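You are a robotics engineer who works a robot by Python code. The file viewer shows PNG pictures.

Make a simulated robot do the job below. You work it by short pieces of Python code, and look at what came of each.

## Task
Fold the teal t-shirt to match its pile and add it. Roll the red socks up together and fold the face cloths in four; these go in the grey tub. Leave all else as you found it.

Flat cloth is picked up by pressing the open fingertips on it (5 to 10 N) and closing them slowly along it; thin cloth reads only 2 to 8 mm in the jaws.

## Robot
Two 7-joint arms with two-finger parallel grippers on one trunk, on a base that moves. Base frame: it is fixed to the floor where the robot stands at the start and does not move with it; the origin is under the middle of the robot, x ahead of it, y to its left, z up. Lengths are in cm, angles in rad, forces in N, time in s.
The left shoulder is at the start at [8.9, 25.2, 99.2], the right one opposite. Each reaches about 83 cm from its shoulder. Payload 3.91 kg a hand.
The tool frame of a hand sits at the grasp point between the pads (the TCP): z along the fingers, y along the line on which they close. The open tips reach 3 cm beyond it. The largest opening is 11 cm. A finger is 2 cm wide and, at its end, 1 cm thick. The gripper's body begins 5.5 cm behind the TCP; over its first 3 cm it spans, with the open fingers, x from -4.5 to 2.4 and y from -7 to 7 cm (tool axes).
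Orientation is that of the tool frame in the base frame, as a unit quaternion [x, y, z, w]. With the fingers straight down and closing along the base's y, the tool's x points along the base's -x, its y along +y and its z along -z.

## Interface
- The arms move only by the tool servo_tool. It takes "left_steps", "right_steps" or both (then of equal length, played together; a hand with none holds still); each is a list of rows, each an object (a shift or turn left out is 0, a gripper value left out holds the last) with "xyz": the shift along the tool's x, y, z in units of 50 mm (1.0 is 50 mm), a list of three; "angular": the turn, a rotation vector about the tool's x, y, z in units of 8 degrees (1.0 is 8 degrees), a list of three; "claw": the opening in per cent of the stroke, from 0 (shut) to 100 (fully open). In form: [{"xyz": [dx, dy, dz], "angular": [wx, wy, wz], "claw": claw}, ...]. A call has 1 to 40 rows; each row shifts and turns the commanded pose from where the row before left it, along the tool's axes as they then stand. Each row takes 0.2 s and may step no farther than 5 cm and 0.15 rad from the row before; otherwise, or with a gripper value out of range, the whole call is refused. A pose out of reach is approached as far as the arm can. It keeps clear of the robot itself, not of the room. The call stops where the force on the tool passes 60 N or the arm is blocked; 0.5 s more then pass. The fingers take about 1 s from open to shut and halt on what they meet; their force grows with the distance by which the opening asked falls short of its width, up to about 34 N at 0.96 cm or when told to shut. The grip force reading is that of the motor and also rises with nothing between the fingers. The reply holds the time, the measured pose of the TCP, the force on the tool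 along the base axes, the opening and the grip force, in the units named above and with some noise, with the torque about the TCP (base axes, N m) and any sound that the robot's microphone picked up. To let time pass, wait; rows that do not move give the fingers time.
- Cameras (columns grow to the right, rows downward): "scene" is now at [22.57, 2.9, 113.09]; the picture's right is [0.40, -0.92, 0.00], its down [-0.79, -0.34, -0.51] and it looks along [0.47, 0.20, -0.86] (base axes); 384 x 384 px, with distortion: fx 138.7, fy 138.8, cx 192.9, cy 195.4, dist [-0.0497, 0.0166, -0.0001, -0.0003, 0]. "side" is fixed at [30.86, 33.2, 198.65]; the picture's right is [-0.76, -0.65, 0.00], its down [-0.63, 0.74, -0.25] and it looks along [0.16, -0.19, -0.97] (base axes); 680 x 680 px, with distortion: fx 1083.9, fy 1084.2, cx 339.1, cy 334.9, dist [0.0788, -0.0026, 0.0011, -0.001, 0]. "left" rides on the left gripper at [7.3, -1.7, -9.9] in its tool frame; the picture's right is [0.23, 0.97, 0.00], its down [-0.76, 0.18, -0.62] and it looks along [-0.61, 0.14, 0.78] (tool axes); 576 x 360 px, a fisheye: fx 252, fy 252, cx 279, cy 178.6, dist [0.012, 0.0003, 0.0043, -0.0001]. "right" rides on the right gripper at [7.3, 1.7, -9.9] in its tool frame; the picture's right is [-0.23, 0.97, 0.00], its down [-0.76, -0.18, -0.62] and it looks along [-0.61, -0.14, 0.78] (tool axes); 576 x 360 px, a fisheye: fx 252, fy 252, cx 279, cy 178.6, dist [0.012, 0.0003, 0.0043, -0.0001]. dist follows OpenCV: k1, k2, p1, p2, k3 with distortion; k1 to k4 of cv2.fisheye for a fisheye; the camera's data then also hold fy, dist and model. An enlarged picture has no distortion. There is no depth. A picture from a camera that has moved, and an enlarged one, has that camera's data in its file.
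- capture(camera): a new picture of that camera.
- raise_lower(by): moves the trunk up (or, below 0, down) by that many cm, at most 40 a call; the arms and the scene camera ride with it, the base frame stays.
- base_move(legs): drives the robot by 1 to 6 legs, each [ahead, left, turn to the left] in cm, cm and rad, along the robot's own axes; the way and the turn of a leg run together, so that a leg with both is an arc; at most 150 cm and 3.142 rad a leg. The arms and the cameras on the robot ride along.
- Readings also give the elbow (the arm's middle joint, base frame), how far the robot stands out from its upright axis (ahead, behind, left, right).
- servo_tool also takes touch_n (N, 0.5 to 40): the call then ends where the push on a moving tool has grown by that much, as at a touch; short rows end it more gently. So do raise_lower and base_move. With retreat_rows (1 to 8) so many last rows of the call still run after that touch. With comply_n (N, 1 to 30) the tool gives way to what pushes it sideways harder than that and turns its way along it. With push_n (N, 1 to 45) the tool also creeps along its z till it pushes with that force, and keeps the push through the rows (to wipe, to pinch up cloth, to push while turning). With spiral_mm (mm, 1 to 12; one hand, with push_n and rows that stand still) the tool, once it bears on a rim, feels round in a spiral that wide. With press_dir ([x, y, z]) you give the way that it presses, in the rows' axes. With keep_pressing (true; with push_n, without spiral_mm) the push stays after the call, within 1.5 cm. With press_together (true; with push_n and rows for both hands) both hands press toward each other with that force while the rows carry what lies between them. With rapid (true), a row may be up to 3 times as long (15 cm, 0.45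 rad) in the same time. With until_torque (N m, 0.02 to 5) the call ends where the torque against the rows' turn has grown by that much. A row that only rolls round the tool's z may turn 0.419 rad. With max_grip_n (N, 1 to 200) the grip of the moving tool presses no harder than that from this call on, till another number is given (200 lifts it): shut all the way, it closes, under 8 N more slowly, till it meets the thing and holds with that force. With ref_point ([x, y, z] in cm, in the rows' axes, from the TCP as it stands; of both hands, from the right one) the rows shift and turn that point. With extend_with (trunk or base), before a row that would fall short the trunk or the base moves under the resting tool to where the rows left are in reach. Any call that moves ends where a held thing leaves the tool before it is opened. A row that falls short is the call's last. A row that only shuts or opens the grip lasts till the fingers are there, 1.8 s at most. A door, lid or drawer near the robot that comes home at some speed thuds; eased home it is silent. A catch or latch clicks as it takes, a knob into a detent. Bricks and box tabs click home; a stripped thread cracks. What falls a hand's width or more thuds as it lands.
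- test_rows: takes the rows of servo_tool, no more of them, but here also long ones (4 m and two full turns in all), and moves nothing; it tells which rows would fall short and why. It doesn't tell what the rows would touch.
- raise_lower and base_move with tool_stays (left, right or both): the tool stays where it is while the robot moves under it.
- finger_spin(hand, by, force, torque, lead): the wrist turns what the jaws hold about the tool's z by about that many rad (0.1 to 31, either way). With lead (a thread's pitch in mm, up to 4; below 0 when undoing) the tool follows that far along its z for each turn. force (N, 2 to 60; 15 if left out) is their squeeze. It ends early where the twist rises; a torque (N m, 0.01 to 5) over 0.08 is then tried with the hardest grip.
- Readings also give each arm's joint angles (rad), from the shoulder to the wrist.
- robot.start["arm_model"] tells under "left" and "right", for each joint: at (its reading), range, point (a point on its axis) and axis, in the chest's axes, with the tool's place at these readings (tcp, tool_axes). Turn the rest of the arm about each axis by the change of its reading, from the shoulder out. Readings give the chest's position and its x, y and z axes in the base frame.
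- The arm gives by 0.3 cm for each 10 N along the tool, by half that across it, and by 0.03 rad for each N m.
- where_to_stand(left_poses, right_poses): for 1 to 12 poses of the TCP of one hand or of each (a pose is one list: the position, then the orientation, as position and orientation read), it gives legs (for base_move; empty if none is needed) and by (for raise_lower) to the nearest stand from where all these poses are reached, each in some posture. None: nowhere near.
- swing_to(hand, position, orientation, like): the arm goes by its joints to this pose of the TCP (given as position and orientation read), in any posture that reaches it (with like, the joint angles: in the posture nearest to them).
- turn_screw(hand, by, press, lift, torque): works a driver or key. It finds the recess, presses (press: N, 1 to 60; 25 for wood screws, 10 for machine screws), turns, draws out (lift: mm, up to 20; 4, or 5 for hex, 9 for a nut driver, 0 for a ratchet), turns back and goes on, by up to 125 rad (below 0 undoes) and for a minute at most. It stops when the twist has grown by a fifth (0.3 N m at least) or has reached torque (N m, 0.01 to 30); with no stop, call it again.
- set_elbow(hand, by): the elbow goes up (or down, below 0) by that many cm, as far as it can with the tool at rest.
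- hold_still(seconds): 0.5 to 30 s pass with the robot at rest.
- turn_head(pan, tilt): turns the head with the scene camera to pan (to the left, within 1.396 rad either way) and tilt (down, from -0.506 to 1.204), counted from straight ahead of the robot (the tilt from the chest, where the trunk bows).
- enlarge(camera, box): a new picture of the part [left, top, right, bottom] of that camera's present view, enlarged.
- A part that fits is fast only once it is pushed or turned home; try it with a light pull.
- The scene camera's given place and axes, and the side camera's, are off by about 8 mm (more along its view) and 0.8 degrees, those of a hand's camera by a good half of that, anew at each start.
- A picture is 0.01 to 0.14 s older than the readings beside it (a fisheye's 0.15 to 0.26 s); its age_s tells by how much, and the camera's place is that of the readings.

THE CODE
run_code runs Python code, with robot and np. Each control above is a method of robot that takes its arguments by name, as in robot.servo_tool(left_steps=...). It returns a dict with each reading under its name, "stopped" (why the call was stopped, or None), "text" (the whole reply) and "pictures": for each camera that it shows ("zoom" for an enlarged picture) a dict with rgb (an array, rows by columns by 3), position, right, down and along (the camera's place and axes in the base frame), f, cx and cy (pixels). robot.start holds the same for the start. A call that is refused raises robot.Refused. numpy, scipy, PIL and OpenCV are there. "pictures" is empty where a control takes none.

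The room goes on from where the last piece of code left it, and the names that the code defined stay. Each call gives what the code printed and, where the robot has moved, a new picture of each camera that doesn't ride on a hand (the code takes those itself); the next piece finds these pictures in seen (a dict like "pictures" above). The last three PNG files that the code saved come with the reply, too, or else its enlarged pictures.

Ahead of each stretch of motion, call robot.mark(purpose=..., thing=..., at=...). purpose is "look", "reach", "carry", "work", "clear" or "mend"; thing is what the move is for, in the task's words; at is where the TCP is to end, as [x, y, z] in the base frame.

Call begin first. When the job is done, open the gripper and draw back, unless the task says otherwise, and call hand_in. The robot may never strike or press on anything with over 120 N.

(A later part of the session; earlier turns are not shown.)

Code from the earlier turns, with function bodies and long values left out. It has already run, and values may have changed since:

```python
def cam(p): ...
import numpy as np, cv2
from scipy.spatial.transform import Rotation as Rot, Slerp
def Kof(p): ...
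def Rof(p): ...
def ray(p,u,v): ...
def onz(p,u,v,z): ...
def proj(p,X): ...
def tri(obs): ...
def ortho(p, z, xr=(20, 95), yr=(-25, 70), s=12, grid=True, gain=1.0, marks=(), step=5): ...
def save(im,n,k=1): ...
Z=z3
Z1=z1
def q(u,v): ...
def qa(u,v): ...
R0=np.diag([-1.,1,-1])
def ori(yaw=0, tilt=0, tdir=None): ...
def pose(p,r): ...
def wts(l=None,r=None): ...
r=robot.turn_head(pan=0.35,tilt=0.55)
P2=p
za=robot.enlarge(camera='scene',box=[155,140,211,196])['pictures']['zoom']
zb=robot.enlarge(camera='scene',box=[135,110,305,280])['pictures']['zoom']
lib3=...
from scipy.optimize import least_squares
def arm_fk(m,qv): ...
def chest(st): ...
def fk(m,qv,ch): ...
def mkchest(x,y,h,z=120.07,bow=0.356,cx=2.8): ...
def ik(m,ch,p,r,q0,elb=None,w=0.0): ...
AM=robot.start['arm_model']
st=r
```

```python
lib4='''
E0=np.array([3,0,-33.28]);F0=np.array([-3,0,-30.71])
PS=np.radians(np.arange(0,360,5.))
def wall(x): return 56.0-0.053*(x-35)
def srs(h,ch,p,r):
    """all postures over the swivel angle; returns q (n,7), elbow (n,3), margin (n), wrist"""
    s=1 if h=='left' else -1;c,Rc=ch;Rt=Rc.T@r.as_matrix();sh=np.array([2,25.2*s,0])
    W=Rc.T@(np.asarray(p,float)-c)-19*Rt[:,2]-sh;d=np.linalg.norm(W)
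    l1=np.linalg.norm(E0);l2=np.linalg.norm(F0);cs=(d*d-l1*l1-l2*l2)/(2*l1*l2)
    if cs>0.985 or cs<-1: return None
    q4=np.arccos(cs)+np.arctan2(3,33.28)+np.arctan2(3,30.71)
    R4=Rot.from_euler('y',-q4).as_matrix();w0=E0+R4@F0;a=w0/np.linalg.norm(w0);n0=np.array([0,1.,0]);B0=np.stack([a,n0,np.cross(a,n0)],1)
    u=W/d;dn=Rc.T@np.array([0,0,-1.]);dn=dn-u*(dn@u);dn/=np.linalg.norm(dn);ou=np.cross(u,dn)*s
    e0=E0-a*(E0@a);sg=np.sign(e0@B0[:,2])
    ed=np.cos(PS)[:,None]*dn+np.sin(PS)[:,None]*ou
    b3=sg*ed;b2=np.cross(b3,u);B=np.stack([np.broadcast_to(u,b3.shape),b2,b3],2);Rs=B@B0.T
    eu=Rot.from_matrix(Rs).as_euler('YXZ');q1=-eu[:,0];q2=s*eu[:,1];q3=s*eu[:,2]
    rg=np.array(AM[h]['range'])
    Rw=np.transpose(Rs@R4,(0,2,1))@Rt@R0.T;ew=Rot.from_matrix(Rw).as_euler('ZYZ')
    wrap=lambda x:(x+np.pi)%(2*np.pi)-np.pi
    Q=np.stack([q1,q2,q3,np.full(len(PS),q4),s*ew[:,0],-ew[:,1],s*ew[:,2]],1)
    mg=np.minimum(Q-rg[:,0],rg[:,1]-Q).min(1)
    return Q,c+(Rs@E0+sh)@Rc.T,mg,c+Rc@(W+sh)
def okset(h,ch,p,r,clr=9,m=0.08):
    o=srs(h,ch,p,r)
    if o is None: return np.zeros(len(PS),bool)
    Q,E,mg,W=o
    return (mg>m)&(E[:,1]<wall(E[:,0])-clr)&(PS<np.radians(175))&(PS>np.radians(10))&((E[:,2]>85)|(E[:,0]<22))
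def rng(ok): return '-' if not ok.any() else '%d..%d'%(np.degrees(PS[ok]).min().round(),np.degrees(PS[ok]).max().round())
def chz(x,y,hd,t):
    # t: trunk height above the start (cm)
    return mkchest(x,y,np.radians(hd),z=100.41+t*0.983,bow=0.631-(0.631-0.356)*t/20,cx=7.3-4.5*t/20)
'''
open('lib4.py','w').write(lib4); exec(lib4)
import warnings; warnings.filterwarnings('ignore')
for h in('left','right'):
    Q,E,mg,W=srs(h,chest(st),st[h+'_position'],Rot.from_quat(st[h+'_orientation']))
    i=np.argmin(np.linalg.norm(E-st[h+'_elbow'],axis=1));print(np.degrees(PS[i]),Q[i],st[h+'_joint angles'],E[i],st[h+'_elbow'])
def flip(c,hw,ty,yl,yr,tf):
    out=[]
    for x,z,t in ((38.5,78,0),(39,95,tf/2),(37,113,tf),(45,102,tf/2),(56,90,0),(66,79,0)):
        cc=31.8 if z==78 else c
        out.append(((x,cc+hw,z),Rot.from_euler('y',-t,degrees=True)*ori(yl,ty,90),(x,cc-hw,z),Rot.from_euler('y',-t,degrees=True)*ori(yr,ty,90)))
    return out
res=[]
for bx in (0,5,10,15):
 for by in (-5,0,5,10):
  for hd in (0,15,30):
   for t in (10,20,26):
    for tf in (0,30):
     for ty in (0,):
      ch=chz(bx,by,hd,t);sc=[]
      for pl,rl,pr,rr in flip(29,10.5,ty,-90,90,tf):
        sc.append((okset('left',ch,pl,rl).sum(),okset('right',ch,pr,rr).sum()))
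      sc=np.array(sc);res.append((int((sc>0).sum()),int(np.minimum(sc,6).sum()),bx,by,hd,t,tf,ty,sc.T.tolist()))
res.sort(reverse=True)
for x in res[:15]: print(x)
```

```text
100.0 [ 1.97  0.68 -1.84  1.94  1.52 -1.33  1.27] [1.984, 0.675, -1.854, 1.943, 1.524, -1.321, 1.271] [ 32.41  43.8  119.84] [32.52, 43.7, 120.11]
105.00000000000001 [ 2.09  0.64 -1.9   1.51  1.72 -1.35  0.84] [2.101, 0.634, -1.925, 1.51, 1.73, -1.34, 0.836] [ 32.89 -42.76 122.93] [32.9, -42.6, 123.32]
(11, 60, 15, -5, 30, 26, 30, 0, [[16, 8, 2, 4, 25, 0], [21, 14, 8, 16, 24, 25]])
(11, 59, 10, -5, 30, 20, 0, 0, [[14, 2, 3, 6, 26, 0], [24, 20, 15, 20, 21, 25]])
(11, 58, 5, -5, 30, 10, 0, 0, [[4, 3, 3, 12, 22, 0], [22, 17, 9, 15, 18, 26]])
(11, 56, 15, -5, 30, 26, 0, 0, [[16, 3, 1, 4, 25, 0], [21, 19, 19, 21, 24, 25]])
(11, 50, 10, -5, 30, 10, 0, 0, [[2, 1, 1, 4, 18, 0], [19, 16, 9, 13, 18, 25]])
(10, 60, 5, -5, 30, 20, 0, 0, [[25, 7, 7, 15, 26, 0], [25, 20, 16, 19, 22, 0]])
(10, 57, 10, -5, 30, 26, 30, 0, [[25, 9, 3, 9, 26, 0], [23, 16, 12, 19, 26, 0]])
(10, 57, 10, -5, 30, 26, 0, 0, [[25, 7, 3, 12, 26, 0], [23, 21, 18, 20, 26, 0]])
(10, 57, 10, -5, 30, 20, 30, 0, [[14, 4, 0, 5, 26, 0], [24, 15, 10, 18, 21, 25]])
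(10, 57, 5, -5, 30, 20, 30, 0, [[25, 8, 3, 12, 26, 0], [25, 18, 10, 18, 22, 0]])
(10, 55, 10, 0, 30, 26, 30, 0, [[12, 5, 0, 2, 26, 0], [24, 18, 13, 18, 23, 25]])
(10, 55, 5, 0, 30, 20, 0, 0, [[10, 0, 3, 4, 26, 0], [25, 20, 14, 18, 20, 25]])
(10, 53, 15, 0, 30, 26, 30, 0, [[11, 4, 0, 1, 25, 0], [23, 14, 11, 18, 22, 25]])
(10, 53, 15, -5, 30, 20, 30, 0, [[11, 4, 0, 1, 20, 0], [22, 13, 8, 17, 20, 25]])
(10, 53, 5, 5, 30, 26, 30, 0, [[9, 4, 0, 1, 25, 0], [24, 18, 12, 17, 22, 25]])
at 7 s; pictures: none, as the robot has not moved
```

```python
def sw(h,ch,p,r,psi=100):
    o=srs(h,ch,p,r)
    if o is None: return None
    Q,E,mg,W=o;i=int(psi/5);return Q[i],E[i],mg[i],wall(E[i,0])-E[i,1]
def show(ch,h,L):
    for p,r_ in L:
        o=sw(h,ch,p,r_)
        print(h,np.array(p),'out of reach' if o is None else ('q',o[0],'E',o[1],'mg %.2f clr %.1f'%o[2:]),rng(okset(h,ch,p,r_)))
ch=chz(9,-7,28,20)
for yl in (-90,90):
  show(ch,'left',[((38.5,42.3,78),ori(yl)),((38.5,39,95),ori(yl)),((36,36,112),ori(yl)),((50,36,95),ori(yl)),((57,36,86),ori(yl)),((63,36,79),ori(yl))])
for yl in (-90,90):
  show(ch,'right',[((37.5,21.3,78),ori(yl)),((37.5,18,95),ori(yl)),((35,15,112),ori(yl)),((49,15,95),ori(yl)),((62,15,79),ori(yl))])
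ch=chz(15,-2,32,12)
show(ch,'left',[((42,43,78),ori(0)),((42,22,78),ori(0)),((40,7,78),ori(0)),((40,28,78),ori(0))])
show(ch,'right',[((63,36,78),ori(0)),((63,26,78),ori(0)),((62,14,78),ori(0)),((62,24,78),ori(0))])
```

```text
left [38.5 42.3 78. ] ('q', array([ 1.59,  0.82, -1.76,  1.55,  1.33, -1.14, -1.26]), 'E', array([ 11.4 ,  48.06, 110.58]), 'mg 0.81 clr 9.2') 15..130
left [38.5 39.  95. ] ('q', array([ 2.01,  0.9 , -1.84,  1.85,  1.57, -1.36, -1.11]), 'E', array([ 10.27,  49.61, 120.53]), 'mg 0.65 clr 7.7') 60..125
left [ 36  36 112] ('q', array([ 2.44,  0.9 , -1.86,  1.95,  1.91, -1.58, -1.06]), 'E', array([  7.81,  48.49, 129.87]), 'mg 0.43 clr 8.9') 105..125
left [50 36 95] ('q', array([ 1.96,  0.54, -1.79,  1.42,  1.63, -1.38, -1.19]), 'E', array([ 20.9 ,  44.5 , 119.74]), 'mg 0.63 clr 12.2') 55..135
left [57 36 86] ('q', array([ 1.77,  0.25, -1.79,  0.88,  1.62, -1.28, -1.42]), 'E', array([ 27.43,  37.48, 113.7 ]), 'mg 0.65 clr 18.9') 15..140
left [63 36 79] out of reach -
left [38.5 42.3 78. ] ('q', array([ 1.59,  0.82, -1.76,  1.55,  1.33, -1.14,  1.89]), 'E', array([ 11.4 ,  48.06, 110.58]), 'mg 0.81 clr 9.2') 15..130
left [38.5 39.  95. ] ('q', array([ 2.01,  0.9 , -1.84,  1.85,  1.57, -1.36,  2.03]), 'E', array([ 10.27,  49.61, 120.53]), 'mg 0.65 clr 7.7') 60..125
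left [ 36  36 112] ('q', array([ 2.44,  0.9 , -1.86,  1.95,  1.91, -1.58,  2.08]), 'E', array([  7.81,  48.49, 129.87]), 'mg 0.43 clr 8.9') 105..125
left [50 36 95] ('q', array([ 1.96,  0.54, -1.79,  1.42,  1.63, -1.38,  1.95]), 'E', array([ 20.9 ,  44.5 , 119.74]), 'mg 0.63 clr 12.2') 55..135
left [57 36 86] ('q', array([ 1.77,  0.25, -1.79,  0.88,  1.62, -1.28,  1.72]), 'E', array([ 27.43,  37.48, 113.7 ]), 'mg 0.65 clr 18.9') 15..140
left [63 36 79] out of reach -
right [37.5 21.3 78. ] ('q', array([ 1.68, -0.19, -2.01,  1.29,  1.43, -1.14, -2.65]), 'E', array([ 47.91,  -4.55, 110.24]), 'mg 0.21 clr 59.9') 50..120
right [37.5 18.  95. ] ('q', array([ 1.97, -0.02, -1.77,  1.69,  1.59, -1.36, -2.52]), 'E', array([ 52.54,  -8.21, 120.26]), 'mg 0.38 clr 63.3') 60..150
right [ 35  15 112] ('q', array([ 2.23,  0.04, -1.49,  1.79,  1.88, -1.59, -2.46]), 'E', array([ 52.2 , -10.58, 129.52]), 'mg 0.42 clr 65.7') 80..150
right [49 15 95] ('q', array([ 1.97,  0.19, -1.78,  1.61,  1.6 , -1.37, -2.81]), 'E', array([ 55.89, -14.45, 120.11]), 'mg 0.19 clr 69.3') 60..130
right [62 15 79] ('q', array([ 1.67,  0.09, -1.86,  0.92,  1.55, -1.17,  2.94]), 'E', array([ 53.32, -12.04, 110.07]), 'mg 0.07 clr 67.1') 15..135
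right [37.5 21.3 78. ] ('q', array([ 1.68, -0.19, -2.01,  1.29,  1.43, -1.14,  0.49]), 'E', array([ 47.91,  -4.55, 110.24]), 'mg 0.21 clr 59.9') 15..120
right [37.5 18.  95. ] ('q', array([ 1.97, -0.02, -1.77,  1.69,  1.59, -1.36,  0.62]), 'E', array([ 52.54,  -8.21, 120.26]), 'mg 0.38 clr 63.3') 60..150
right [ 35  15 112] ('q', array([ 2.23,  0.04, -1.49,  1.79,  1.88, -1.59,  0.68]), 'E', array([ 52.2 , -10.58, 129.52]), 'mg 0.42 clr 65.7') 80..150
right [49 15 95] ('q', array([ 1.97,  0.19, -1.78,  1.61,  1.6 , -1.37,  0.33]), 'E', array([ 55.89, -14.45, 120.11]), 'mg 0.59 clr 69.3') 60..150
right [62 15 79] ('q', array([ 1.67,  0.09, -1.86,  0.92,  1.55, -1.17, -0.2 ]), 'E', array([ 53.32, -12.04, 110.07]), 'mg 0.49 clr 67.1') 15..135
left [42 43 78] ('q', array([ 1.91,  0.84, -1.85,  1.87,  1.37, -1.24,  0.52]), 'E', array([ 15.49,  54.86, 107.43]), 'mg 0.64 clr 2.2') 50..50
left [42 22 78] ('q', array([ 1.95,  0.38, -1.96,  2.08,  1.29, -1.25,  1.2 ]), 'E', array([ 28.8 ,  47.84, 107.5 ]), 'mg 0.44 clr 8.5') 55..140
left [40  7 78] ('q', array([ 1.96, -0.07, -1.98,  2.02,  1.31, -1.25,  1.59]), 'E', array([ 37.54,  35.91, 107.5 ]), 'mg 0.33 clr 20.0') 50..130
left [40 28 78] ('q', array([ 1.94,  0.58, -1.95,  2.13,  1.26, -1.25,  1.06]), 'E', array([ 23.28,  51.72, 107.48]), 'mg 0.38 clr 4.9') 55..135
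right [63 36 78] out of reach -
right [63 26 78] ('q', array([ 1.91,  0.12, -1.84,  1.19,  1.56, -1.26,  1.65]), 'E', array([ 62.35,  -3.39, 106.38]), 'mg 0.52 clr 57.9') 15..140
right [62 14 78] ('q', array([ 1.93,  0.48, -1.87,  1.72,  1.42, -1.24,  1.83]), 'E', array([ 66.52, -14.74, 107.27]), 'mg 0.70 clr 69.1') 45..135
right [62 24 78] ('q', array([ 1.92,  0.18, -1.85,  1.32,  1.53, -1.26,  1.72]), 'E', array([ 63.41,  -5.28, 106.64]), 'mg 0.58 clr 59.8') 30..140
at 7 s; pictures: none, as the robot has not moved
```

```python
lib5='''
from scipy.interpolate import PchipInterpolator
ST={}
def upd(r):
    for k,v in r.items():
        if k not in('pictures',): ST[k]=v
    if r.get('pictures'): ST['pics']=r['pictures']
    return r
def cur(h): return np.array(ST[h+'_position'],float),Rot.from_quat(ST[h+'_orientation'])
def swivel(h):
    o=srs(h,chest(ST),*cur(h))
    if o is None: return 100
    return float(np.degrees(PS[np.argmin(np.linalg.norm(o[1]-ST[h+'_elbow'],axis=1))]))
def brief(r=None):
    if r is not None and r.get('stopped'): print('STOPPED:',r['stopped'])
    for h in('left','right'):
        p,R_=cur(h);E=np.array(ST[h+'_elbow'])
        print(h[0],p,'z',R_.apply([0,0,1]),'F',np.array(ST[h+'_ft_force']),'gap',ST[h+'_finger_gap'],'grip',ST[h+'_grip_force'],'E',E,'sw',round(swivel(h)),'q',np.array(ST[h+'_joint angles']))
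    if r is not None:
        known=('time','left_','right_','trunk tr','robot x','stands out','chest','head pan')
        for l in r['text'].split('\\n'):
            if not l.startswith(known): print('  >',l)
def plan(W,v=4.0,w=0.13,ease=True):
    """W: {hand:[(pos,rot or None,claw or None),...]} same length for both; returns {hand:[(p,R,claw)]}"""
    hs=list(W);n=len(W[hs[0]]);K={}
    for h in hs:
        p,R_=cur(h);c=CLAW[h];L=[(p,R_,c)]
        for wp in W[h]:
            wp=list(wp)+[None]*(3-len(wp))
            p=p if wp[0] is None else np.array(wp[0],float);R_=R_ if wp[1] is None else wp[1];c=c if wp[2] is None else wp[2];L.append((p,R_,c))
        K[h]=L
    vs=v if hasattr(v,'__len__') else [v]*n
    dt=[max(max(np.linalg.norm(K[h][i+1][0]-K[h][i][0])/vs[i],(K[h][i+1][1]*K[h][i][1].inv()).magnitude()/w,abs(K[h][i+1][2]-K[h][i][2])/25,0.3) for h in hs) for i in range(n)]
    T=np.concatenate([[0],np.cumsum(dt)]);N=int(np.ceil(T[-1]))+(1 if ease else 0)
    while True:
        if ease and N>3:
            wt=np.ones(N);wt[0]=wt[-1]=.5;ts=np.concatenate([[0],np.cumsum(wt)]);ts=ts/ts[-1]*T[-1]
        else: ts=np.linspace(0,T[-1],N+1)
        ts[-1]=T[-1];out={};ok=True
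        for h in hs:
            P=PchipInterpolator(T,np.array([k[0] for k in K[h]]))(ts);Rs=Slerp(T,Rot.concatenate([k[1] for k in K[h]]))(ts);Cs=np.interp(ts,T,[k[2] for k in K[h]])
            out[h]=[(P[i],Rs[i],Cs[i]) for i in range(N+1)]
            if np.linalg.norm(np.diff(P,axis=0),axis=1).max()>4.9 or (Rs[1:]*Rs[:-1].inv()).magnitude().max()>0.147: ok=False
        if ok: return out
        N+=1
def torows(L):
    rows=[]
    for (p0,r0,c0),(p1,r1,c1) in zip(L[:-1],L[1:]):
        row={'xyz':[float(x) for x in r0.inv().apply(p1-p0)/5],'angular':[float(x) for x in (r0.inv()*r1).as_rotvec()/np.radians(8)]}
        if abs(c1-c0)>1e-6: row['claw']=float(np.clip(c1,0,100))
        rows.append(row)
    return rows
TH=-0.053
def boxd(P,lo,hi):
    c,s=np.cos(TH),np.sin(TH);Q=np.stack([c*P[...,0]+s*P[...,1],-s*P[...,0]+c*P[...,1],P[...,2]],-1)
    return np.linalg.norm(np.maximum(np.maximum(np.array(lo)-Q,Q-np.array(hi)),0),axis=-1)
OBS={'shelf':([71.7,-15,108],[100,60,111.5]),'tub':([74.8,-11.2,111],[97,26,119.5]),'lwall':([-100,57.7,0],[200,100,300]),'bwall':([96.3,-200,0],[200,200,300]),'table':([31.8,-13.5,70],[96,57,75])}
def spheres(h,ch,p,r,psi,gap=11):
    o=srs(h,ch,p,r)
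    if o is None: return None
    Q,E,mg,W=o;i=int(round(psi/5))%72;E=E[i];sh=ch[0]+ch[1]@np.array([2,25.2 if h=='left' else -25.2,0]);s=-1 if h=='left' else 1
    S=[('elbow',E,6.5),('upper',(sh+E)/2,5),('fore',E+(W-E)*.33,5),('fore',E+(W-E)*.62,6.5),('wrist',W,6),('wrist',p+r.apply([0,0,-13]),4.5),('cam',p+r.apply([7.8,1.7*s,-10.3]),2.6)]
    for y in(-4.6,4.6):
        for x in(-2.2,0.2): S.append(('body',p+r.apply([x,y,-8]),2.5))
    return S,mg[i],Q[i]
def check(pl,ch=None,psi=None,quiet=False):
    ch=ch or chest(ST);res={};SS={};N=len(list(pl.values())[0])
    for h in('left','right'):
        L=pl.get(h) or [(*cur(h),0)]*N;ps=(psi or {}).get(h) or swivel(h);best={};mm=(9,0);SS[h]=[];oor=[]
        for i,(p,r,c) in enumerate(L):
            o=spheres(h,ch,p,r,ps);SS[h].append(o)
            if o is None: oor.append(i);continue
            if o[1]<mm[0]: mm=(round(o[1],2),i,o[2])
            P=np.array([s[1] for s in o[0]]);rd=np.array([s[2] for s in o[0]])
            for k,(lo,hi) in OBS.items():
                d=boxd(P,lo,hi)-rd;j=d.argmin()
                if k not in best or d[j]<best[k][0]: best[k]=(round(float(d[j]),1),o[0][j][0],i)
        if h in pl and not quiet: print(h,'rows',N-1,'margin',mm,'out of reach',oor,{k:v for k,v in best.items() if v[0]<6})
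        res[h]=(best,oor,mm)
    m=(99,)
    for i,(a,b) in enumerate(zip(SS['left'],SS['right'])):
        if a and b:
            for s in a[0]:
                for t in b[0]:
                    d=np.linalg.norm(s[1]-t[1])-s[2]-t[2]
                    if d<m[0]: m=(round(d,1),s[0],t[0],i)
    if not quiet: print('arm-arm',m)
    res['aa']=m;return res
def run(pl,**kw):
    R_={h:torows(L) for h,L in pl.items()};n=len(list(R_.values())[0])
    for a in range(0,n,40):
        r=upd(robot.servo_tool(**{h+'_steps':R_[h][a:a+40] for h in R_},**kw))
        if r['stopped']: break
    for h,L in pl.items(): CLAW[h]=float(L[-1][2])
    brief(r);return r
def test(pl):
    print(robot.test_rows(**{h+'_steps':torows(L)[:40] for h,L in pl.items()})['text'])
def go(W,v=4.0,w=0.13,**kw): return run(plan(W,v,w),**kw)
def goto_base(x,y,hd,**kw):
    bx,by,bh=ST['robot x, y, heading'];th=np.radians(hd)-bh;d=Rot.from_euler('z',-bh).apply([x-bx,y-by,0])[:2]
    if abs(th)>1e-3:
        V=np.array([[np.sin(th),-(1-np.cos(th))],[1-np.cos(th),np.sin(th)]])/th;d=np.linalg.solve(V,d)
    r=upd(robot.base_move(legs=[[float(d[0]),float(d[1]),float(th)]],**kw));brief(r);print('base',ST['robot x, y, heading']);return r
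def cap(c): return robot.capture(camera=c)['pictures'][c]
def zoom(c,box): return robot.enlarge(camera=c,box=[int(b) for b in box])['pictures']['zoom']
def zoomat(c,X,half):
    p=cap(c);u,v=proj(p,X);H,W=p['rgb'].shape[:2]
    u=min(max(u,half),W-half);v=min(max(v,half),H-half);return zoom(c,[u-half,v-half,u+half,v+half])
def mark(pu,th,at): robot.mark(purpose=pu,thing=th,at=[float(a) for a in at])
def cl(g): return g/11*100
'''
open('lib5.py','w').write(lib5); exec(lib5)
CLAW={'left':100.,'right':100.}
upd(st)
mark('reach','teal t-shirt',[38.5,43,78])
r=goto_base(8,-8,28,tool_stays='both')
print(ST['chest position'],ST['chest axes'])
```

```text
STOPPED: stopped in leg 1: the robot was blocked (the scanner: something stands in the base's way); the commanded pose is now the measured one
l [44.2  16.06 93.5 ] z [ 0.   -0.01 -1.  ] F [0.  0.  0.2] gap 10.99 grip 0.0 E [ 27.3  40.9 119.9] sw 100 q [ 1.97  0.46 -1.83  1.84  1.54 -1.32  1.07]
r [ 55.2  -22.54  97.47] z [-0.   -0.01 -1.  ] F [0.2 0.  0. ] gap 10.99 grip 0.0 E [ 42.2  -49.61 123.1 ] sw 100 q [ 2.2   1.08 -2.    2.02  1.61 -1.36  1.23]
  > stops so far: 1
  > stopped in leg 1: the robot was blocked (the scanner: something stands in the base's way); the commanded pose is now the measured one
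base [4.5, -5.76, 0.309]
[7.3, -4.76, 120.09] [[0.8931, 0.2849, -0.3481], [-0.3039, 0.9527, 0.0], [0.3316, 0.1058, 0.9375]]
at 13 s; pictures: scene, side
```

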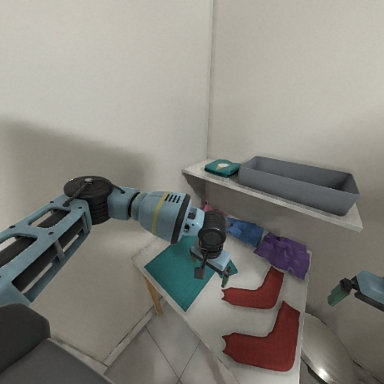

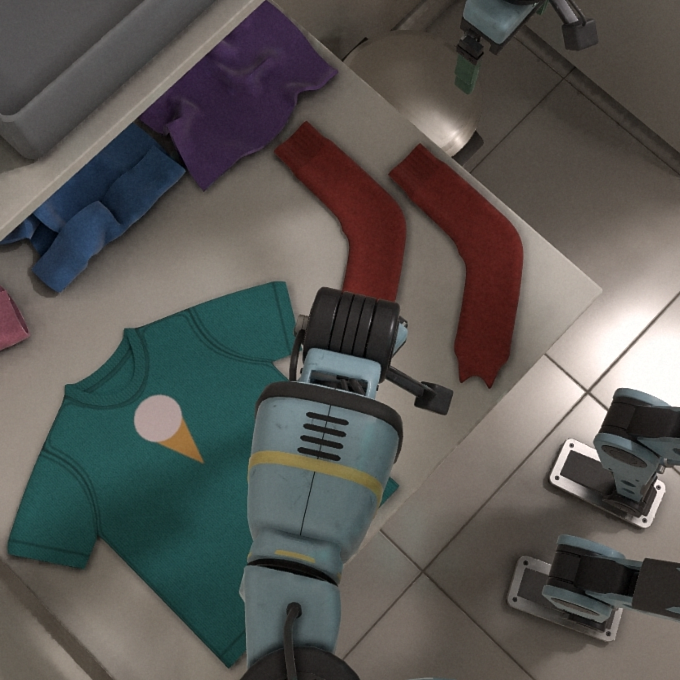

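```python
HL=np.array([39.0,42.7]);HR=np.array([37.7,20.5]);o87=ori(87)
pl=plan({'left':[((41,34,90),ori(60),cl(7)),((*HL,84),o87,cl(4.6))],'right':[((44,5,92),ori(60),cl(7)),((*HR,84),o87,cl(4.6))]})
check(pl);test(pl)
def seq(W,ch,psi=None):
    check({h:[(np.array(p,float),r,0) for p,r in L] for h,L in W.items()},ch,psi)
for ps in (60,80,100,115):
  print('psi',ps)
  seq({'left':[((*HL,78),o87),((39,40,86),o87),((38,38,95),o87),((36,36.5,104),o87),((35,36.5,112),o87),((45,35,100),o87),((55,34,88),o87)],
     'right':[((*HR,78),o87),((37.7,18,86),o87),((36.7,16,95),o87),((34,14.5,104),o87),((33,14.5,112),o87),((42,13,100),o87),((52,12,88),o87)]},chest(ST),{'left':ps,'right':100})
```

```text
left rows 14 margin (np.float64(0.62), 4, array([ 1.95,  0.67, -1.84,  1.89,  1.51, -1.32,  1.36])) out of reach [] {'lwall': (-0.6, 'elbow', 13)}
right rows 14 margin (np.float64(0.14), 14, array([ 1.77, -0.26, -1.92,  1.25,  1.52, -1.23,  0.33])) out of reach [] {}
arm-arm (np.float64(7.7), 'cam', 'body', 14)
every row is in reach
psi 60
left rows 6 margin (np.float64(-0.16), 4, array([ 1.55,  0.93, -0.71,  2.02,  1.6 , -2.17,  2.21])) out of reach [] {'lwall': (0.1, 'elbow', 4)}
right rows 6 margin (np.float64(0.1), 0, array([ 1.66, -0.3 , -2.01,  1.11,  1.48, -1.14,  0.28])) out of reach [] {}
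arm-arm (np.float64(7.3), 'cam', 'body', 6)
psi 80
left rows 6 margin (np.float64(0.14), 4, array([ 2.  ,  1.08, -1.29,  2.02,  1.76, -1.86,  2.18])) out of reach [] {'lwall': (-1.3, 'elbow', 3)}
right rows 6 margin (np.float64(0.1), 0, array([ 1.66, -0.3 , -2.01,  1.11,  1.48, -1.14,  0.28])) out of reach [] {}
arm-arm (np.float64(7.3), 'cam', 'body', 6)
psi 100
left rows 6 margin (np.float64(0.37), 4, array([ 2.6 ,  1.06, -2.03,  2.02,  1.92, -1.57,  2.09])) out of reach [] {'lwall': (-1.1, 'elbow', 2)}
right rows 6 margin (np.float64(0.1), 0, array([ 1.66, -0.3 , -2.01,  1.11,  1.48, -1.14,  0.28])) out of reach [] {}
arm-arm (np.float64(7.3), 'cam', 'body', 6)
psi 115
left rows 6 margin (np.float64(0.06), 4, array([ 2.91,  0.93, -2.44,  2.02,  2.05, -1.36,  2.  ])) out of reach [] {'lwall': (0.0, 'elbow', 1)}
right rows 6 margin (np.float64(0.1), 0, array([ 1.66, -0.3 , -2.01,  1.11,  1.48, -1.14,  0.28])) out of reach [] {}
arm-arm (np.float64(7.3), 'cam', 'body', 6)
at 13 s; pictures: scene, side
```

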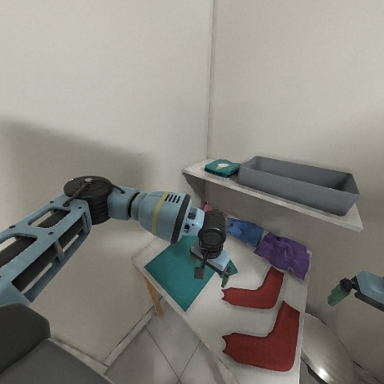

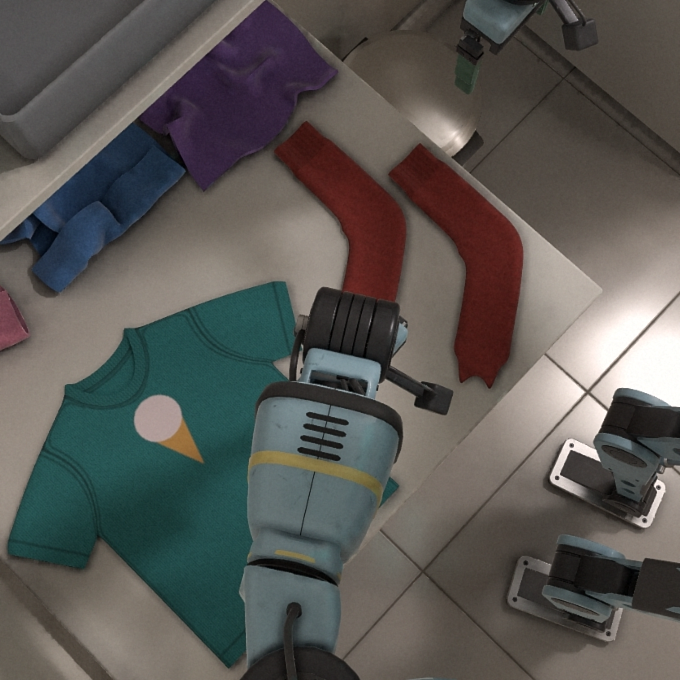

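```python
LP=[((*HL,78),o87),((39,41,86),o87),((38,39,95),o87),((36,37.5,104),o87),((35,37,112),o87),((42,36.5,102),o87),((50,35.5,93),o87),((56,35,86),o87),((63,34,79),o87)]
RP=[((*HR,78),o87),((37.7,19,86),o87),((36.7,17,95),o87),((34,15.5,104),o87),((32,15,112),o87),((39,14.5,102),o87),((47,13.5,93),o87),((53,13,86),o87),((60,12,79),o87)]
for s_ in ((3,-6.5,30,20),(3,-6.5,35,20),(2.5,-6.5,33,17)):
    print(s_);seq({'left':LP,'right':RP},chz(*s_),{'left':100,'right':100})
for s_ in ((5,-3,14,12),(5,-3,12,20),(6,-1,10,20)):
    print(s_);seq({'left':LP[6:],'right':RP[6:]},chz(*s_),{'left':100,'right':100})
```

```text
(3, -6.5, 30, 20)
left rows 8 margin (np.float64(0.41), 4, array([ 2.33,  0.73, -1.78,  1.72,  1.88, -1.59,  1.96])) out of reach [7, 8] {'lwall': (2.8, 'elbow', 3)}
right rows 8 margin (np.float64(0.36), 0, array([ 1.68, -0.05, -1.97,  1.3 ,  1.42, -1.14,  0.43])) out of reach [] {}
arm-arm (np.float64(7.3), 'cam', 'body', 6)
(3, -6.5, 35, 20)
left rows 8 margin (np.float64(0.4), 4, array([ 2.28,  0.6 , -1.73,  1.62,  1.87, -1.6 ,  1.91])) out of reach [7, 8] {'lwall': (4.4, 'elbow', 3)}
right rows 8 margin (np.float64(0.43), 4, array([ 2.24,  0.23, -1.53,  1.89,  1.9 , -1.58,  0.76])) out of reach [] {}
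arm-arm (np.float64(7.3), 'cam', 'body', 6)
(2.5, -6.5, 33, 17)
left rows 8 margin (np.float64(0.36), 4, array([ 2.39,  0.63, -1.73,  1.63,  1.92, -1.65,  1.92])) out of reach [7, 8] {'lwall': (3.7, 'elbow', 3)}
right rows 8 margin (np.float64(0.38), 4, array([ 2.32,  0.2 , -1.48,  1.83,  1.95, -1.63,  0.72])) out of reach [] {}
arm-arm (np.float64(7.3), 'cam', 'body', 6)
(5, -3, 14, 12)
left rows 2 margin (np.float64(0.56), 0, array([ 2.24,  0.82, -1.83,  1.71,  1.69, -1.44,  2.13])) out of reach [] {'lwall': (-0.6, 'elbow', 0)}
right rows 2 margin (np.float64(0.41), 2, array([ 1.92,  0.01, -1.83,  1.03,  1.6 , -1.29, -0.24])) out of reach [] {}
arm-arm (np.float64(7.3), 'cam', 'body', 2)
(5, -3, 12, 20)
left rows 2 margin (np.float64(0.47), 2, array([ 1.63,  0.22, -1.76,  0.5 ,  1.65, -1.19,  1.6 ])) out of reach [] {'lwall': (0.1, 'elbow', 0)}
right rows 2 margin (np.float64(0.18), 2, array([ 1.63, -0.22, -1.9 ,  0.55,  1.64, -1.19, -0.51])) out of reach [] {}
arm-arm (np.float64(7.3), 'cam', 'body', 2)
(6, -1, 10, 20)
left rows 2 margin (np.float64(0.67), 0, array([ 1.95,  0.88, -1.83,  1.75,  1.55, -1.33,  2.21])) out of reach [] {'lwall': (-2.3, 'elbow', 0)}
right rows 2 margin (np.float64(0.24), 2, array([ 1.65, -0.16, -1.9 ,  0.71,  1.6 , -1.18, -0.43])) out of reach [] {}
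arm-arm (np.float64(7.3), 'cam', 'body', 2)
at 13 s; pictures: none, as the robot has not moved
```

```python
mark('reach','teal t-shirt',[*HL,84])
r=goto_base(3,-6.5,31,tool_stays='both')
pl=plan({'left':[((41,34,90),ori(60),cl(7)),((*HL,84),o87,cl(4.6))],'right':[((44,5,92),ori(60),cl(7)),((*HR,84),o87,cl(4.6))]})
c=check(pl)
if not r['stopped'] and c['left'][0]['lwall'][0]>2:
    r=run(pl)
    PL=cap('left');PR=cap('right')
    save(ortho(PL,75.2,xr=(28,52),yr=(30,56),s=30,gain=1.5,marks=[HL]),'a.png');save(ortho(PR,75.2,xr=(28,52),yr=(8,34),s=30,gain=1.5,marks=[HR]),'b.png')
    save(np.vstack([PL['rgb'],PR['rgb']]),'c.png',1.6)
```

```text
l [44.05 16.31 93.52] z [-0.   -0.01 -1.  ] F [-0.1  0.2  0.1] gap 10.99 grip 0.2 E [ 21.58  36.61 118.9 ] sw 100 q [ 1.93  0.15 -1.78  1.52  1.59 -1.36  0.83]
r [ 55.27 -22.34  97.5 ] z [-0.   -0.01 -1.  ] F [-0.1 -0.1  0.2] gap 10.99 grip 0.1 E [ 42.71 -50.2  120.1 ] sw 95 q [ 2.23  1.46 -1.99  2.17  1.53 -1.46  1.25]
  > stops so far: 1
base [3.33, -6.42, 0.545]
left rows 14 margin (np.float64(0.55), 0, array([ 1.94,  0.14, -1.79,  1.52,  1.6 , -1.35,  0.83])) out of reach [] {'lwall': (4.4, 'elbow', 14)}
right rows 14 margin (np.float64(0.29), 3, array([ 2.  ,  1.23, -1.77,  2.22,  1.51, -1.46,  1.22])) out of reach [] {}
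arm-arm (np.float64(7.7), 'cam', 'body', 14)
l [39.04 42.69 84.01] z [-0.   -0.01 -1.  ] F [0.  0.2 0.2] gap 4.51 grip 0.1 E [ 10.51  46.18 114.2 ] sw 100 q [ 1.78  0.58 -1.84  1.33  1.54 -1.2   1.74]
r [37.71 20.43 83.97] z [ 0.  0. -1.] F [-0.1 -0.2  0. ] gap 4.56 grip 0.2 E [ 47.3   -6.49 114.5 ] sw 100 q [ 1.81  0.02 -1.94  1.46  1.49 -1.19  0.5 ]
  > left joints allow a turn about the tool's z of: [4.712, -1.222]
  > right joints allow a turn about the tool's z of: [2.443, -3.491]
  > stops so far: 1
at 19 s; pictures: scene, side, a.png, b.png, c.png
```

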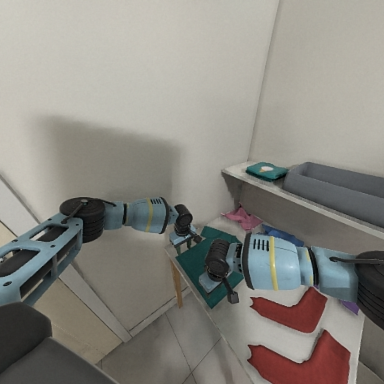

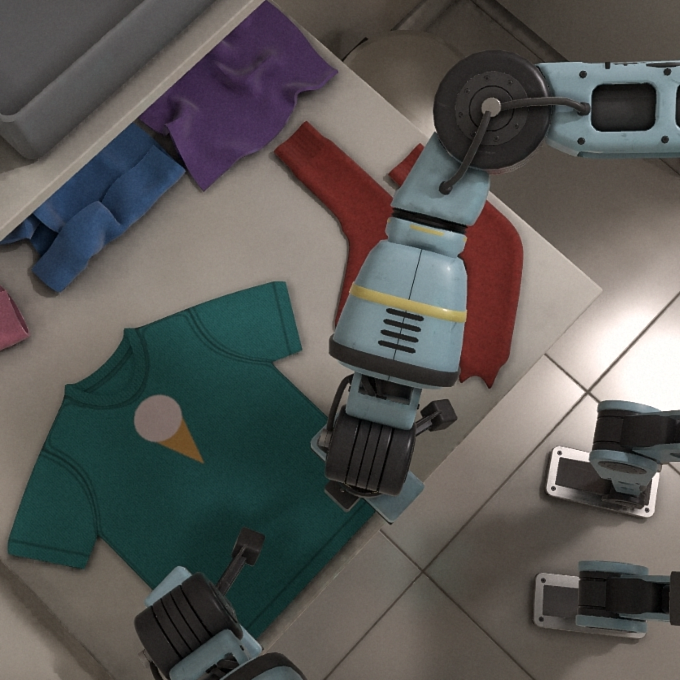

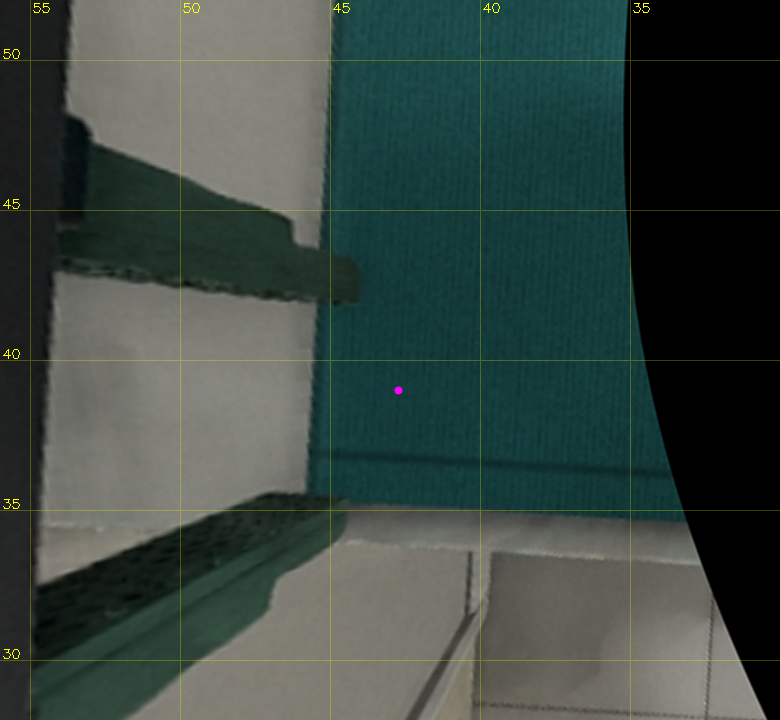

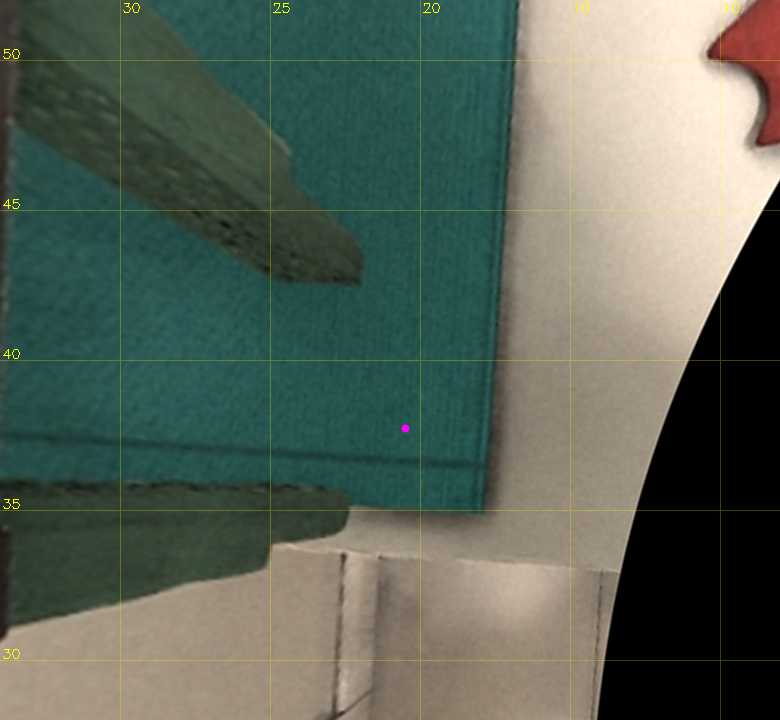

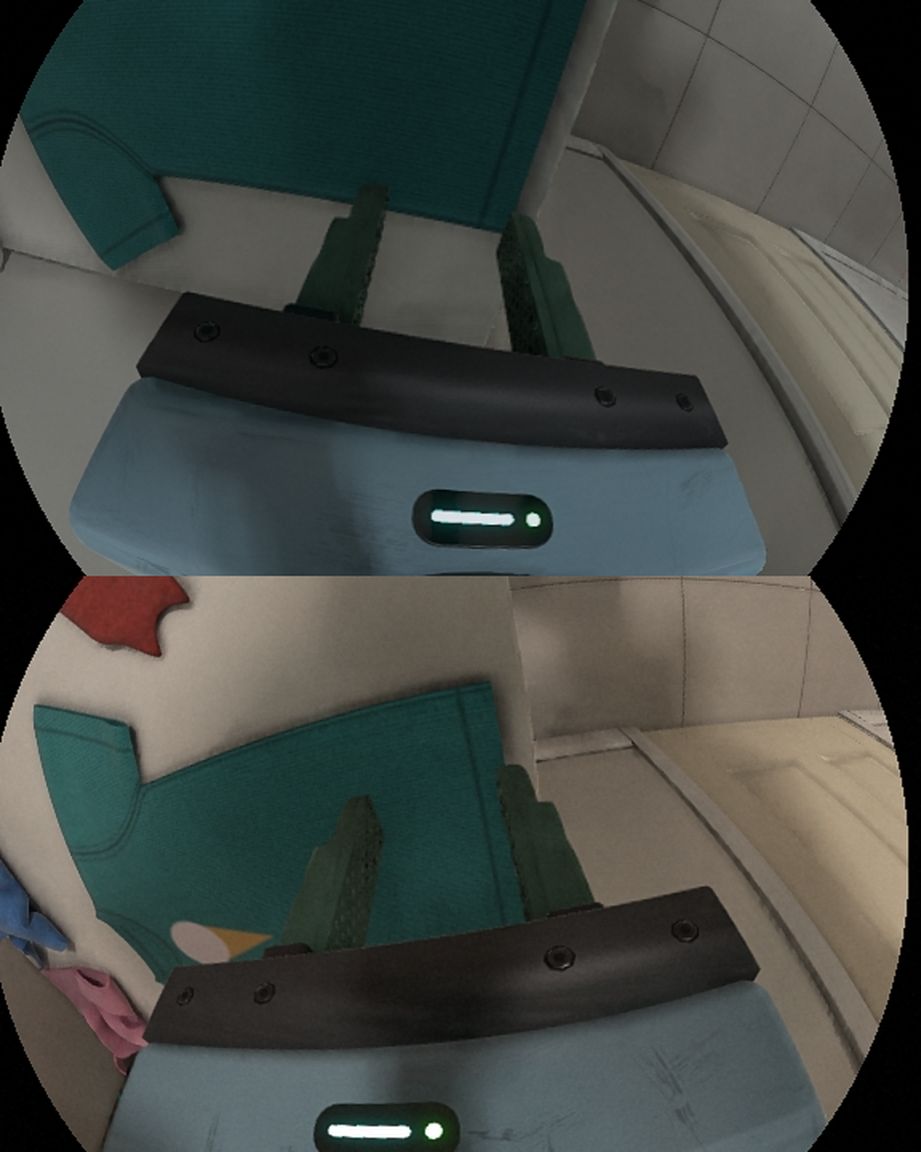

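```python
def tipsov(h,half=60):
    p,R_=cur(h);g=ST[h+'_finger_gap']/2
    z=zoomat(h,p+R_.apply([0,0,2]),half+20);im=z['rgb'].copy();im=np.clip(im*1.8,0,255).astype(np.uint8);k=2
    im=cv2.resize(im,None,fx=k,fy=k,interpolation=cv2.INTER_CUBIC)
    for s in(-1,1):
        for x in(-1,1):
            for t in(0,1):
                u,v=(proj(z,p+R_.apply([x,s*(g+t),3]))+.5)*k-.5;cv2.circle(im,(int(u),int(v)),3,(255,0,0) if t==0 else (255,255,0),-1)
    return im,z
a,ZL=tipsov('left');b,ZR=tipsov('right');print(a.shape)
save(a,'a.png');save(b,'b.png')
save(zoom('scene',[0,140,200,340])['rgb'],'c.png',2)
```

```text
(1152, 1152, 3)
at 19 s; pictures: a.png, b.png, c.png
```

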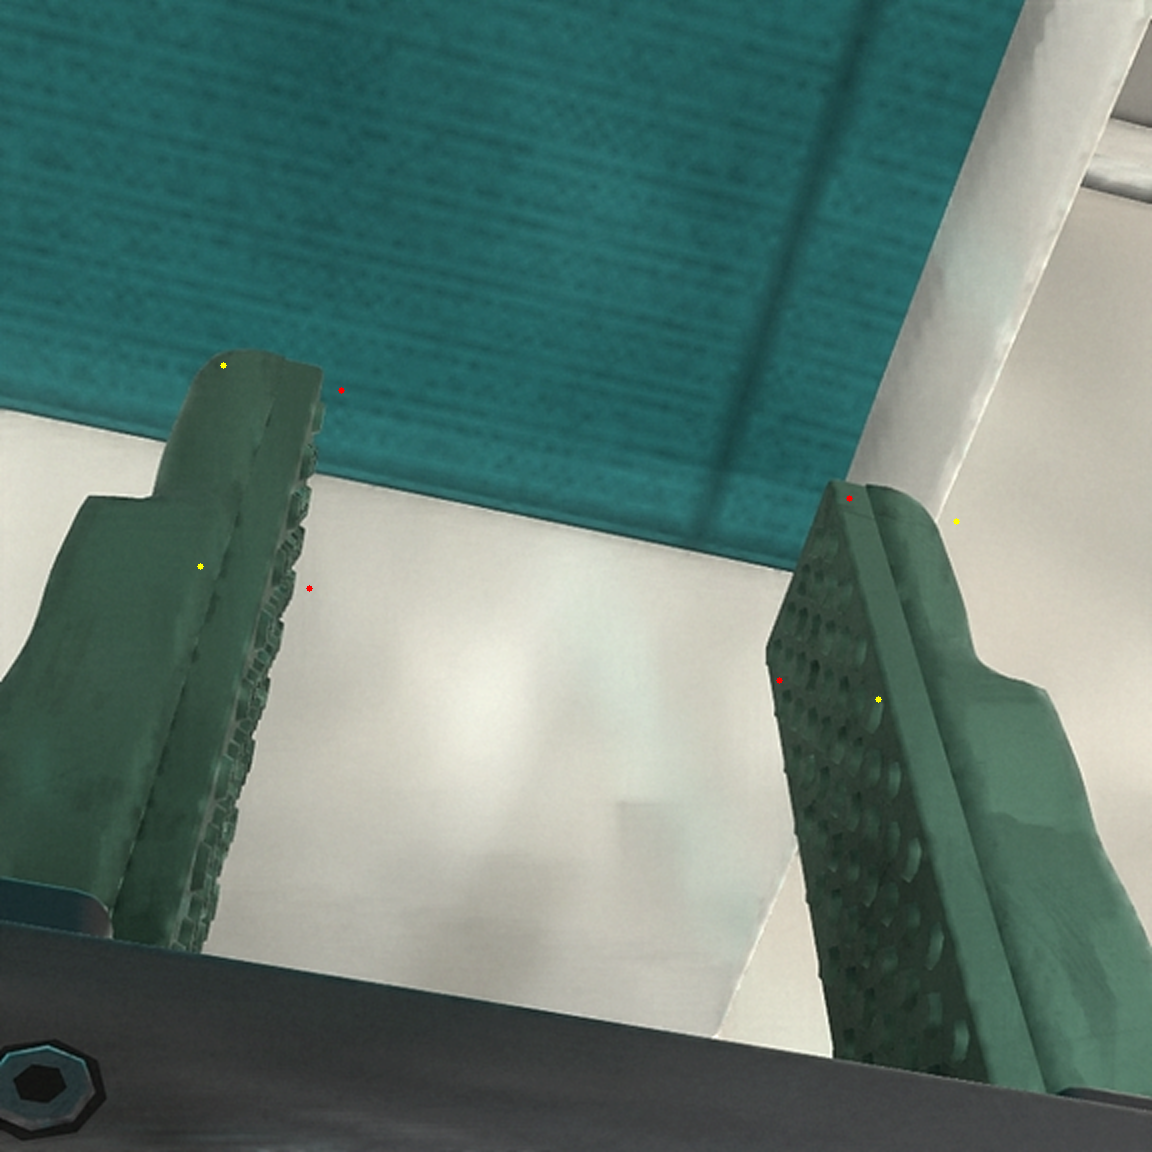

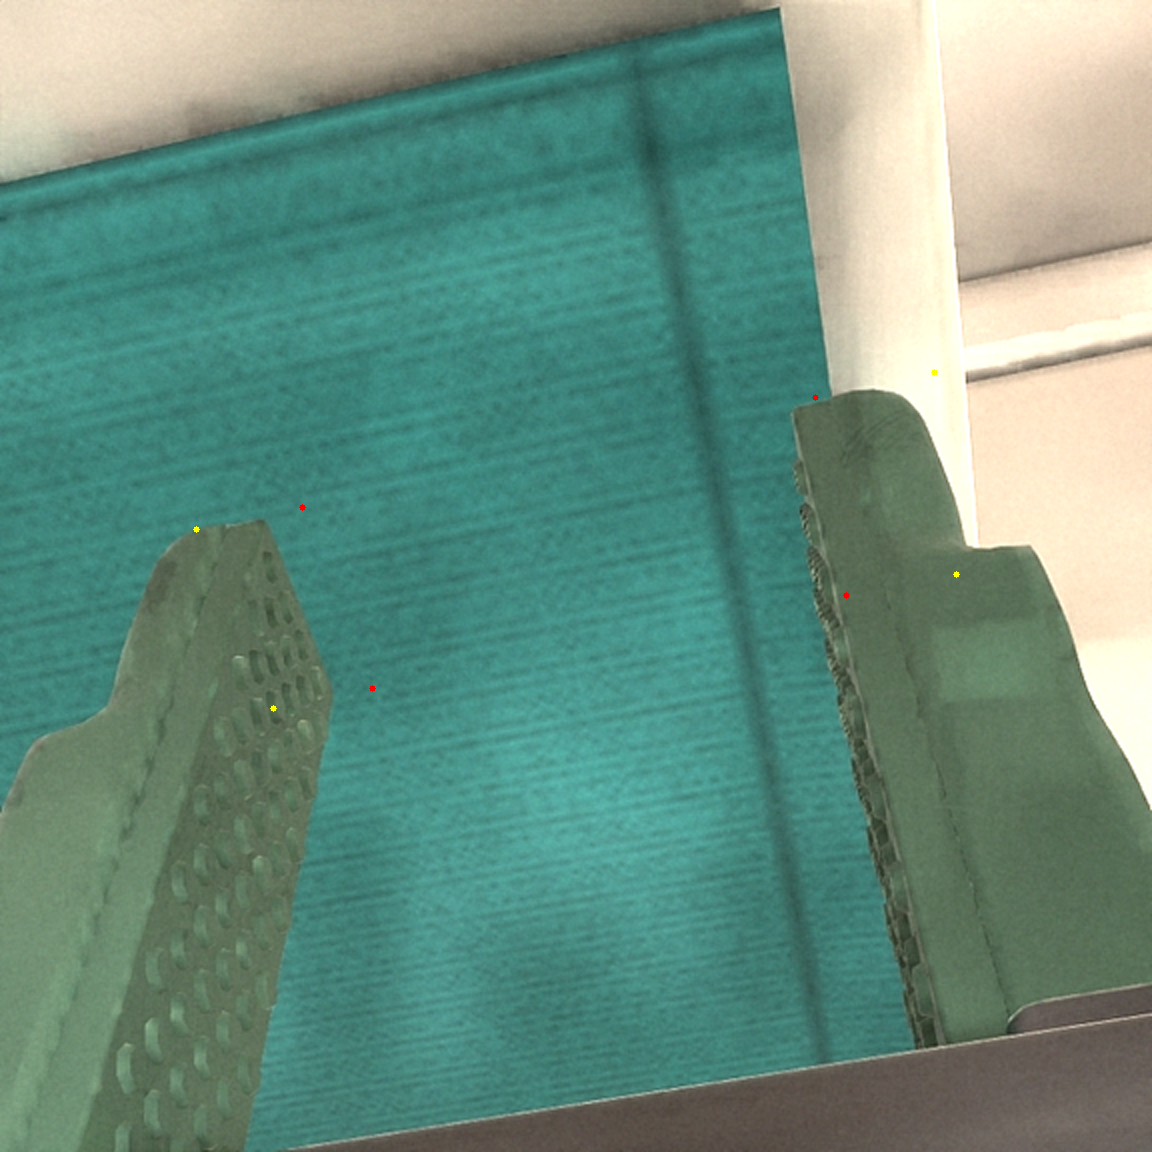

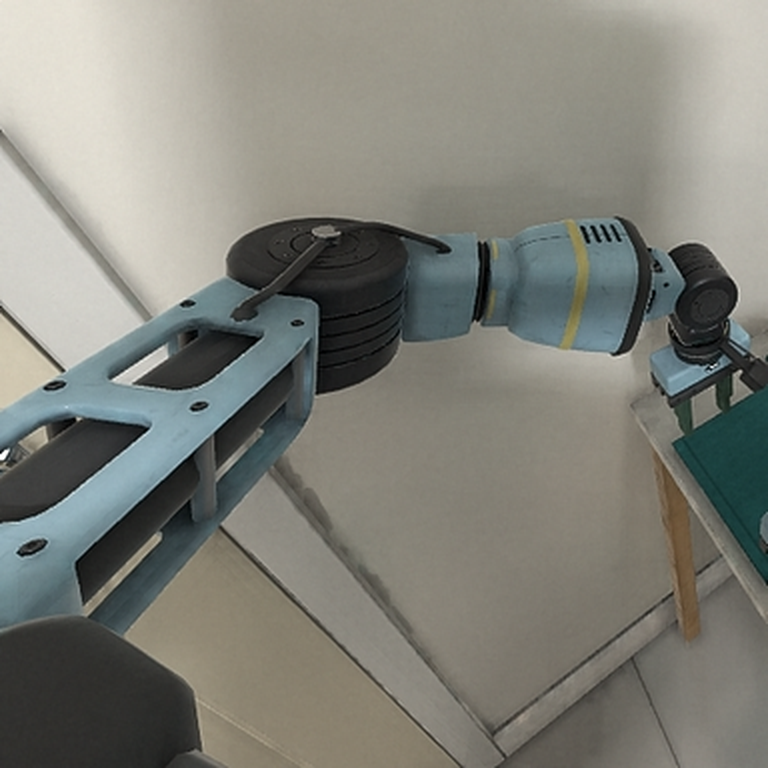

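```python
lib6='''
OFF={'left':(0.16,0.2),'right':(0.27,-0.09)}
def hcap(h):
    p=dict(cap(h));p['position']=p['position']+OFF[h][0]*p['right']+OFF[h][1]*p['down'];return p
def press(hs,n=7,k=4,**kw):
    r=upd(robot.servo_tool(**{h+'_steps':[{}]*k for h in hs},push_n=n,**kw));brief(r);return r
def shut(hs,n=7,k=8,hold=2,**kw):
    S={h+'_steps':[{'claw':float(CLAW[h]*(1-(i+1)/k))} for i in range(k)]+[{}]*hold for h in hs}
    if n: kw['push_n']=n
    r=upd(robot.servo_tool(**S,**kw))
    for h in hs: CLAW[h]=0.
    brief(r);return r
def hands(n='h.png',g=1.4,hs=('left','right'),k=1.6):
    save(np.clip(np.vstack([cap(h)['rgb'] for h in hs])*float(g),0,255).astype(np.uint8),n,k)
def hz(h,n,half=110,g=1.5,k=1.6):
    p,R_=cur(h);z=zoomat(h,p+R_.apply([0,0,2]),half);save(np.clip(z['rgb']*float(g),0,255).astype(np.uint8),n,k);return z
'''
open('lib6.py','w').write(lib6); exec(lib6)
print(onz(cap('scene'),130,337,0))
mark('reach','teal t-shirt',[38.4,43,78.2])
r=go({'left':[((38.4,43,79.3),)],'right':[((37.6,20.4,79.3),)]},v=2.5)
r=press(('left','right'),7,5)
hz('left','a.png');hz('right','b.png')
```

```text
[-1.26 57.01  0.  ]
l [38.41 43.03 79.27] z [-0.   -0.01 -1.  ] F [0.  0.1 0.6] gap 4.51 grip 0.1 E [ 10.9   45.61 112.  ] sw 105 q [ 1.71  0.56 -1.88  1.26  1.52 -1.11  1.71]
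r [37.6  20.49 79.33] z [ 0.  0. -1.] F [0.  0.  0.1] gap 4.56 grip 0.1 E [ 46.29  -6.09 111.39] sw 100 q [ 1.72 -0.01 -1.97  1.37  1.43 -1.15  0.48]
  > left joints allow a turn about the tool's z of: [4.712, -1.222]
  > right joints allow a turn about the tool's z of: [2.618, -3.491]
  > stops so far: 1
l [38.42 43.   79.13] z [-0. -0. -1.] F [-1.   0.5  7.7] gap 4.51 grip 0.2 E [ 11.   45.5 111.9] sw 105 q [ 1.71  0.55 -1.88  1.25  1.52 -1.11  1.71]
r [37.58 20.46 79.06] z [ 0.  0. -1.] F [ 1.  -0.2  5.2] gap 4.54 grip 0.0 E [ 46.2   -6.13 111.2 ] sw 100 q [ 1.72 -0.01 -1.97  1.36  1.43 -1.14  0.47]
  > left joints allow a turn about the tool's z of: [4.712, -1.222]
  > right joints allow a turn about the tool's z of: [2.618, -3.491]
  > stops so far: 1
at 21 s; pictures: scene, side, a.png, b.png
```

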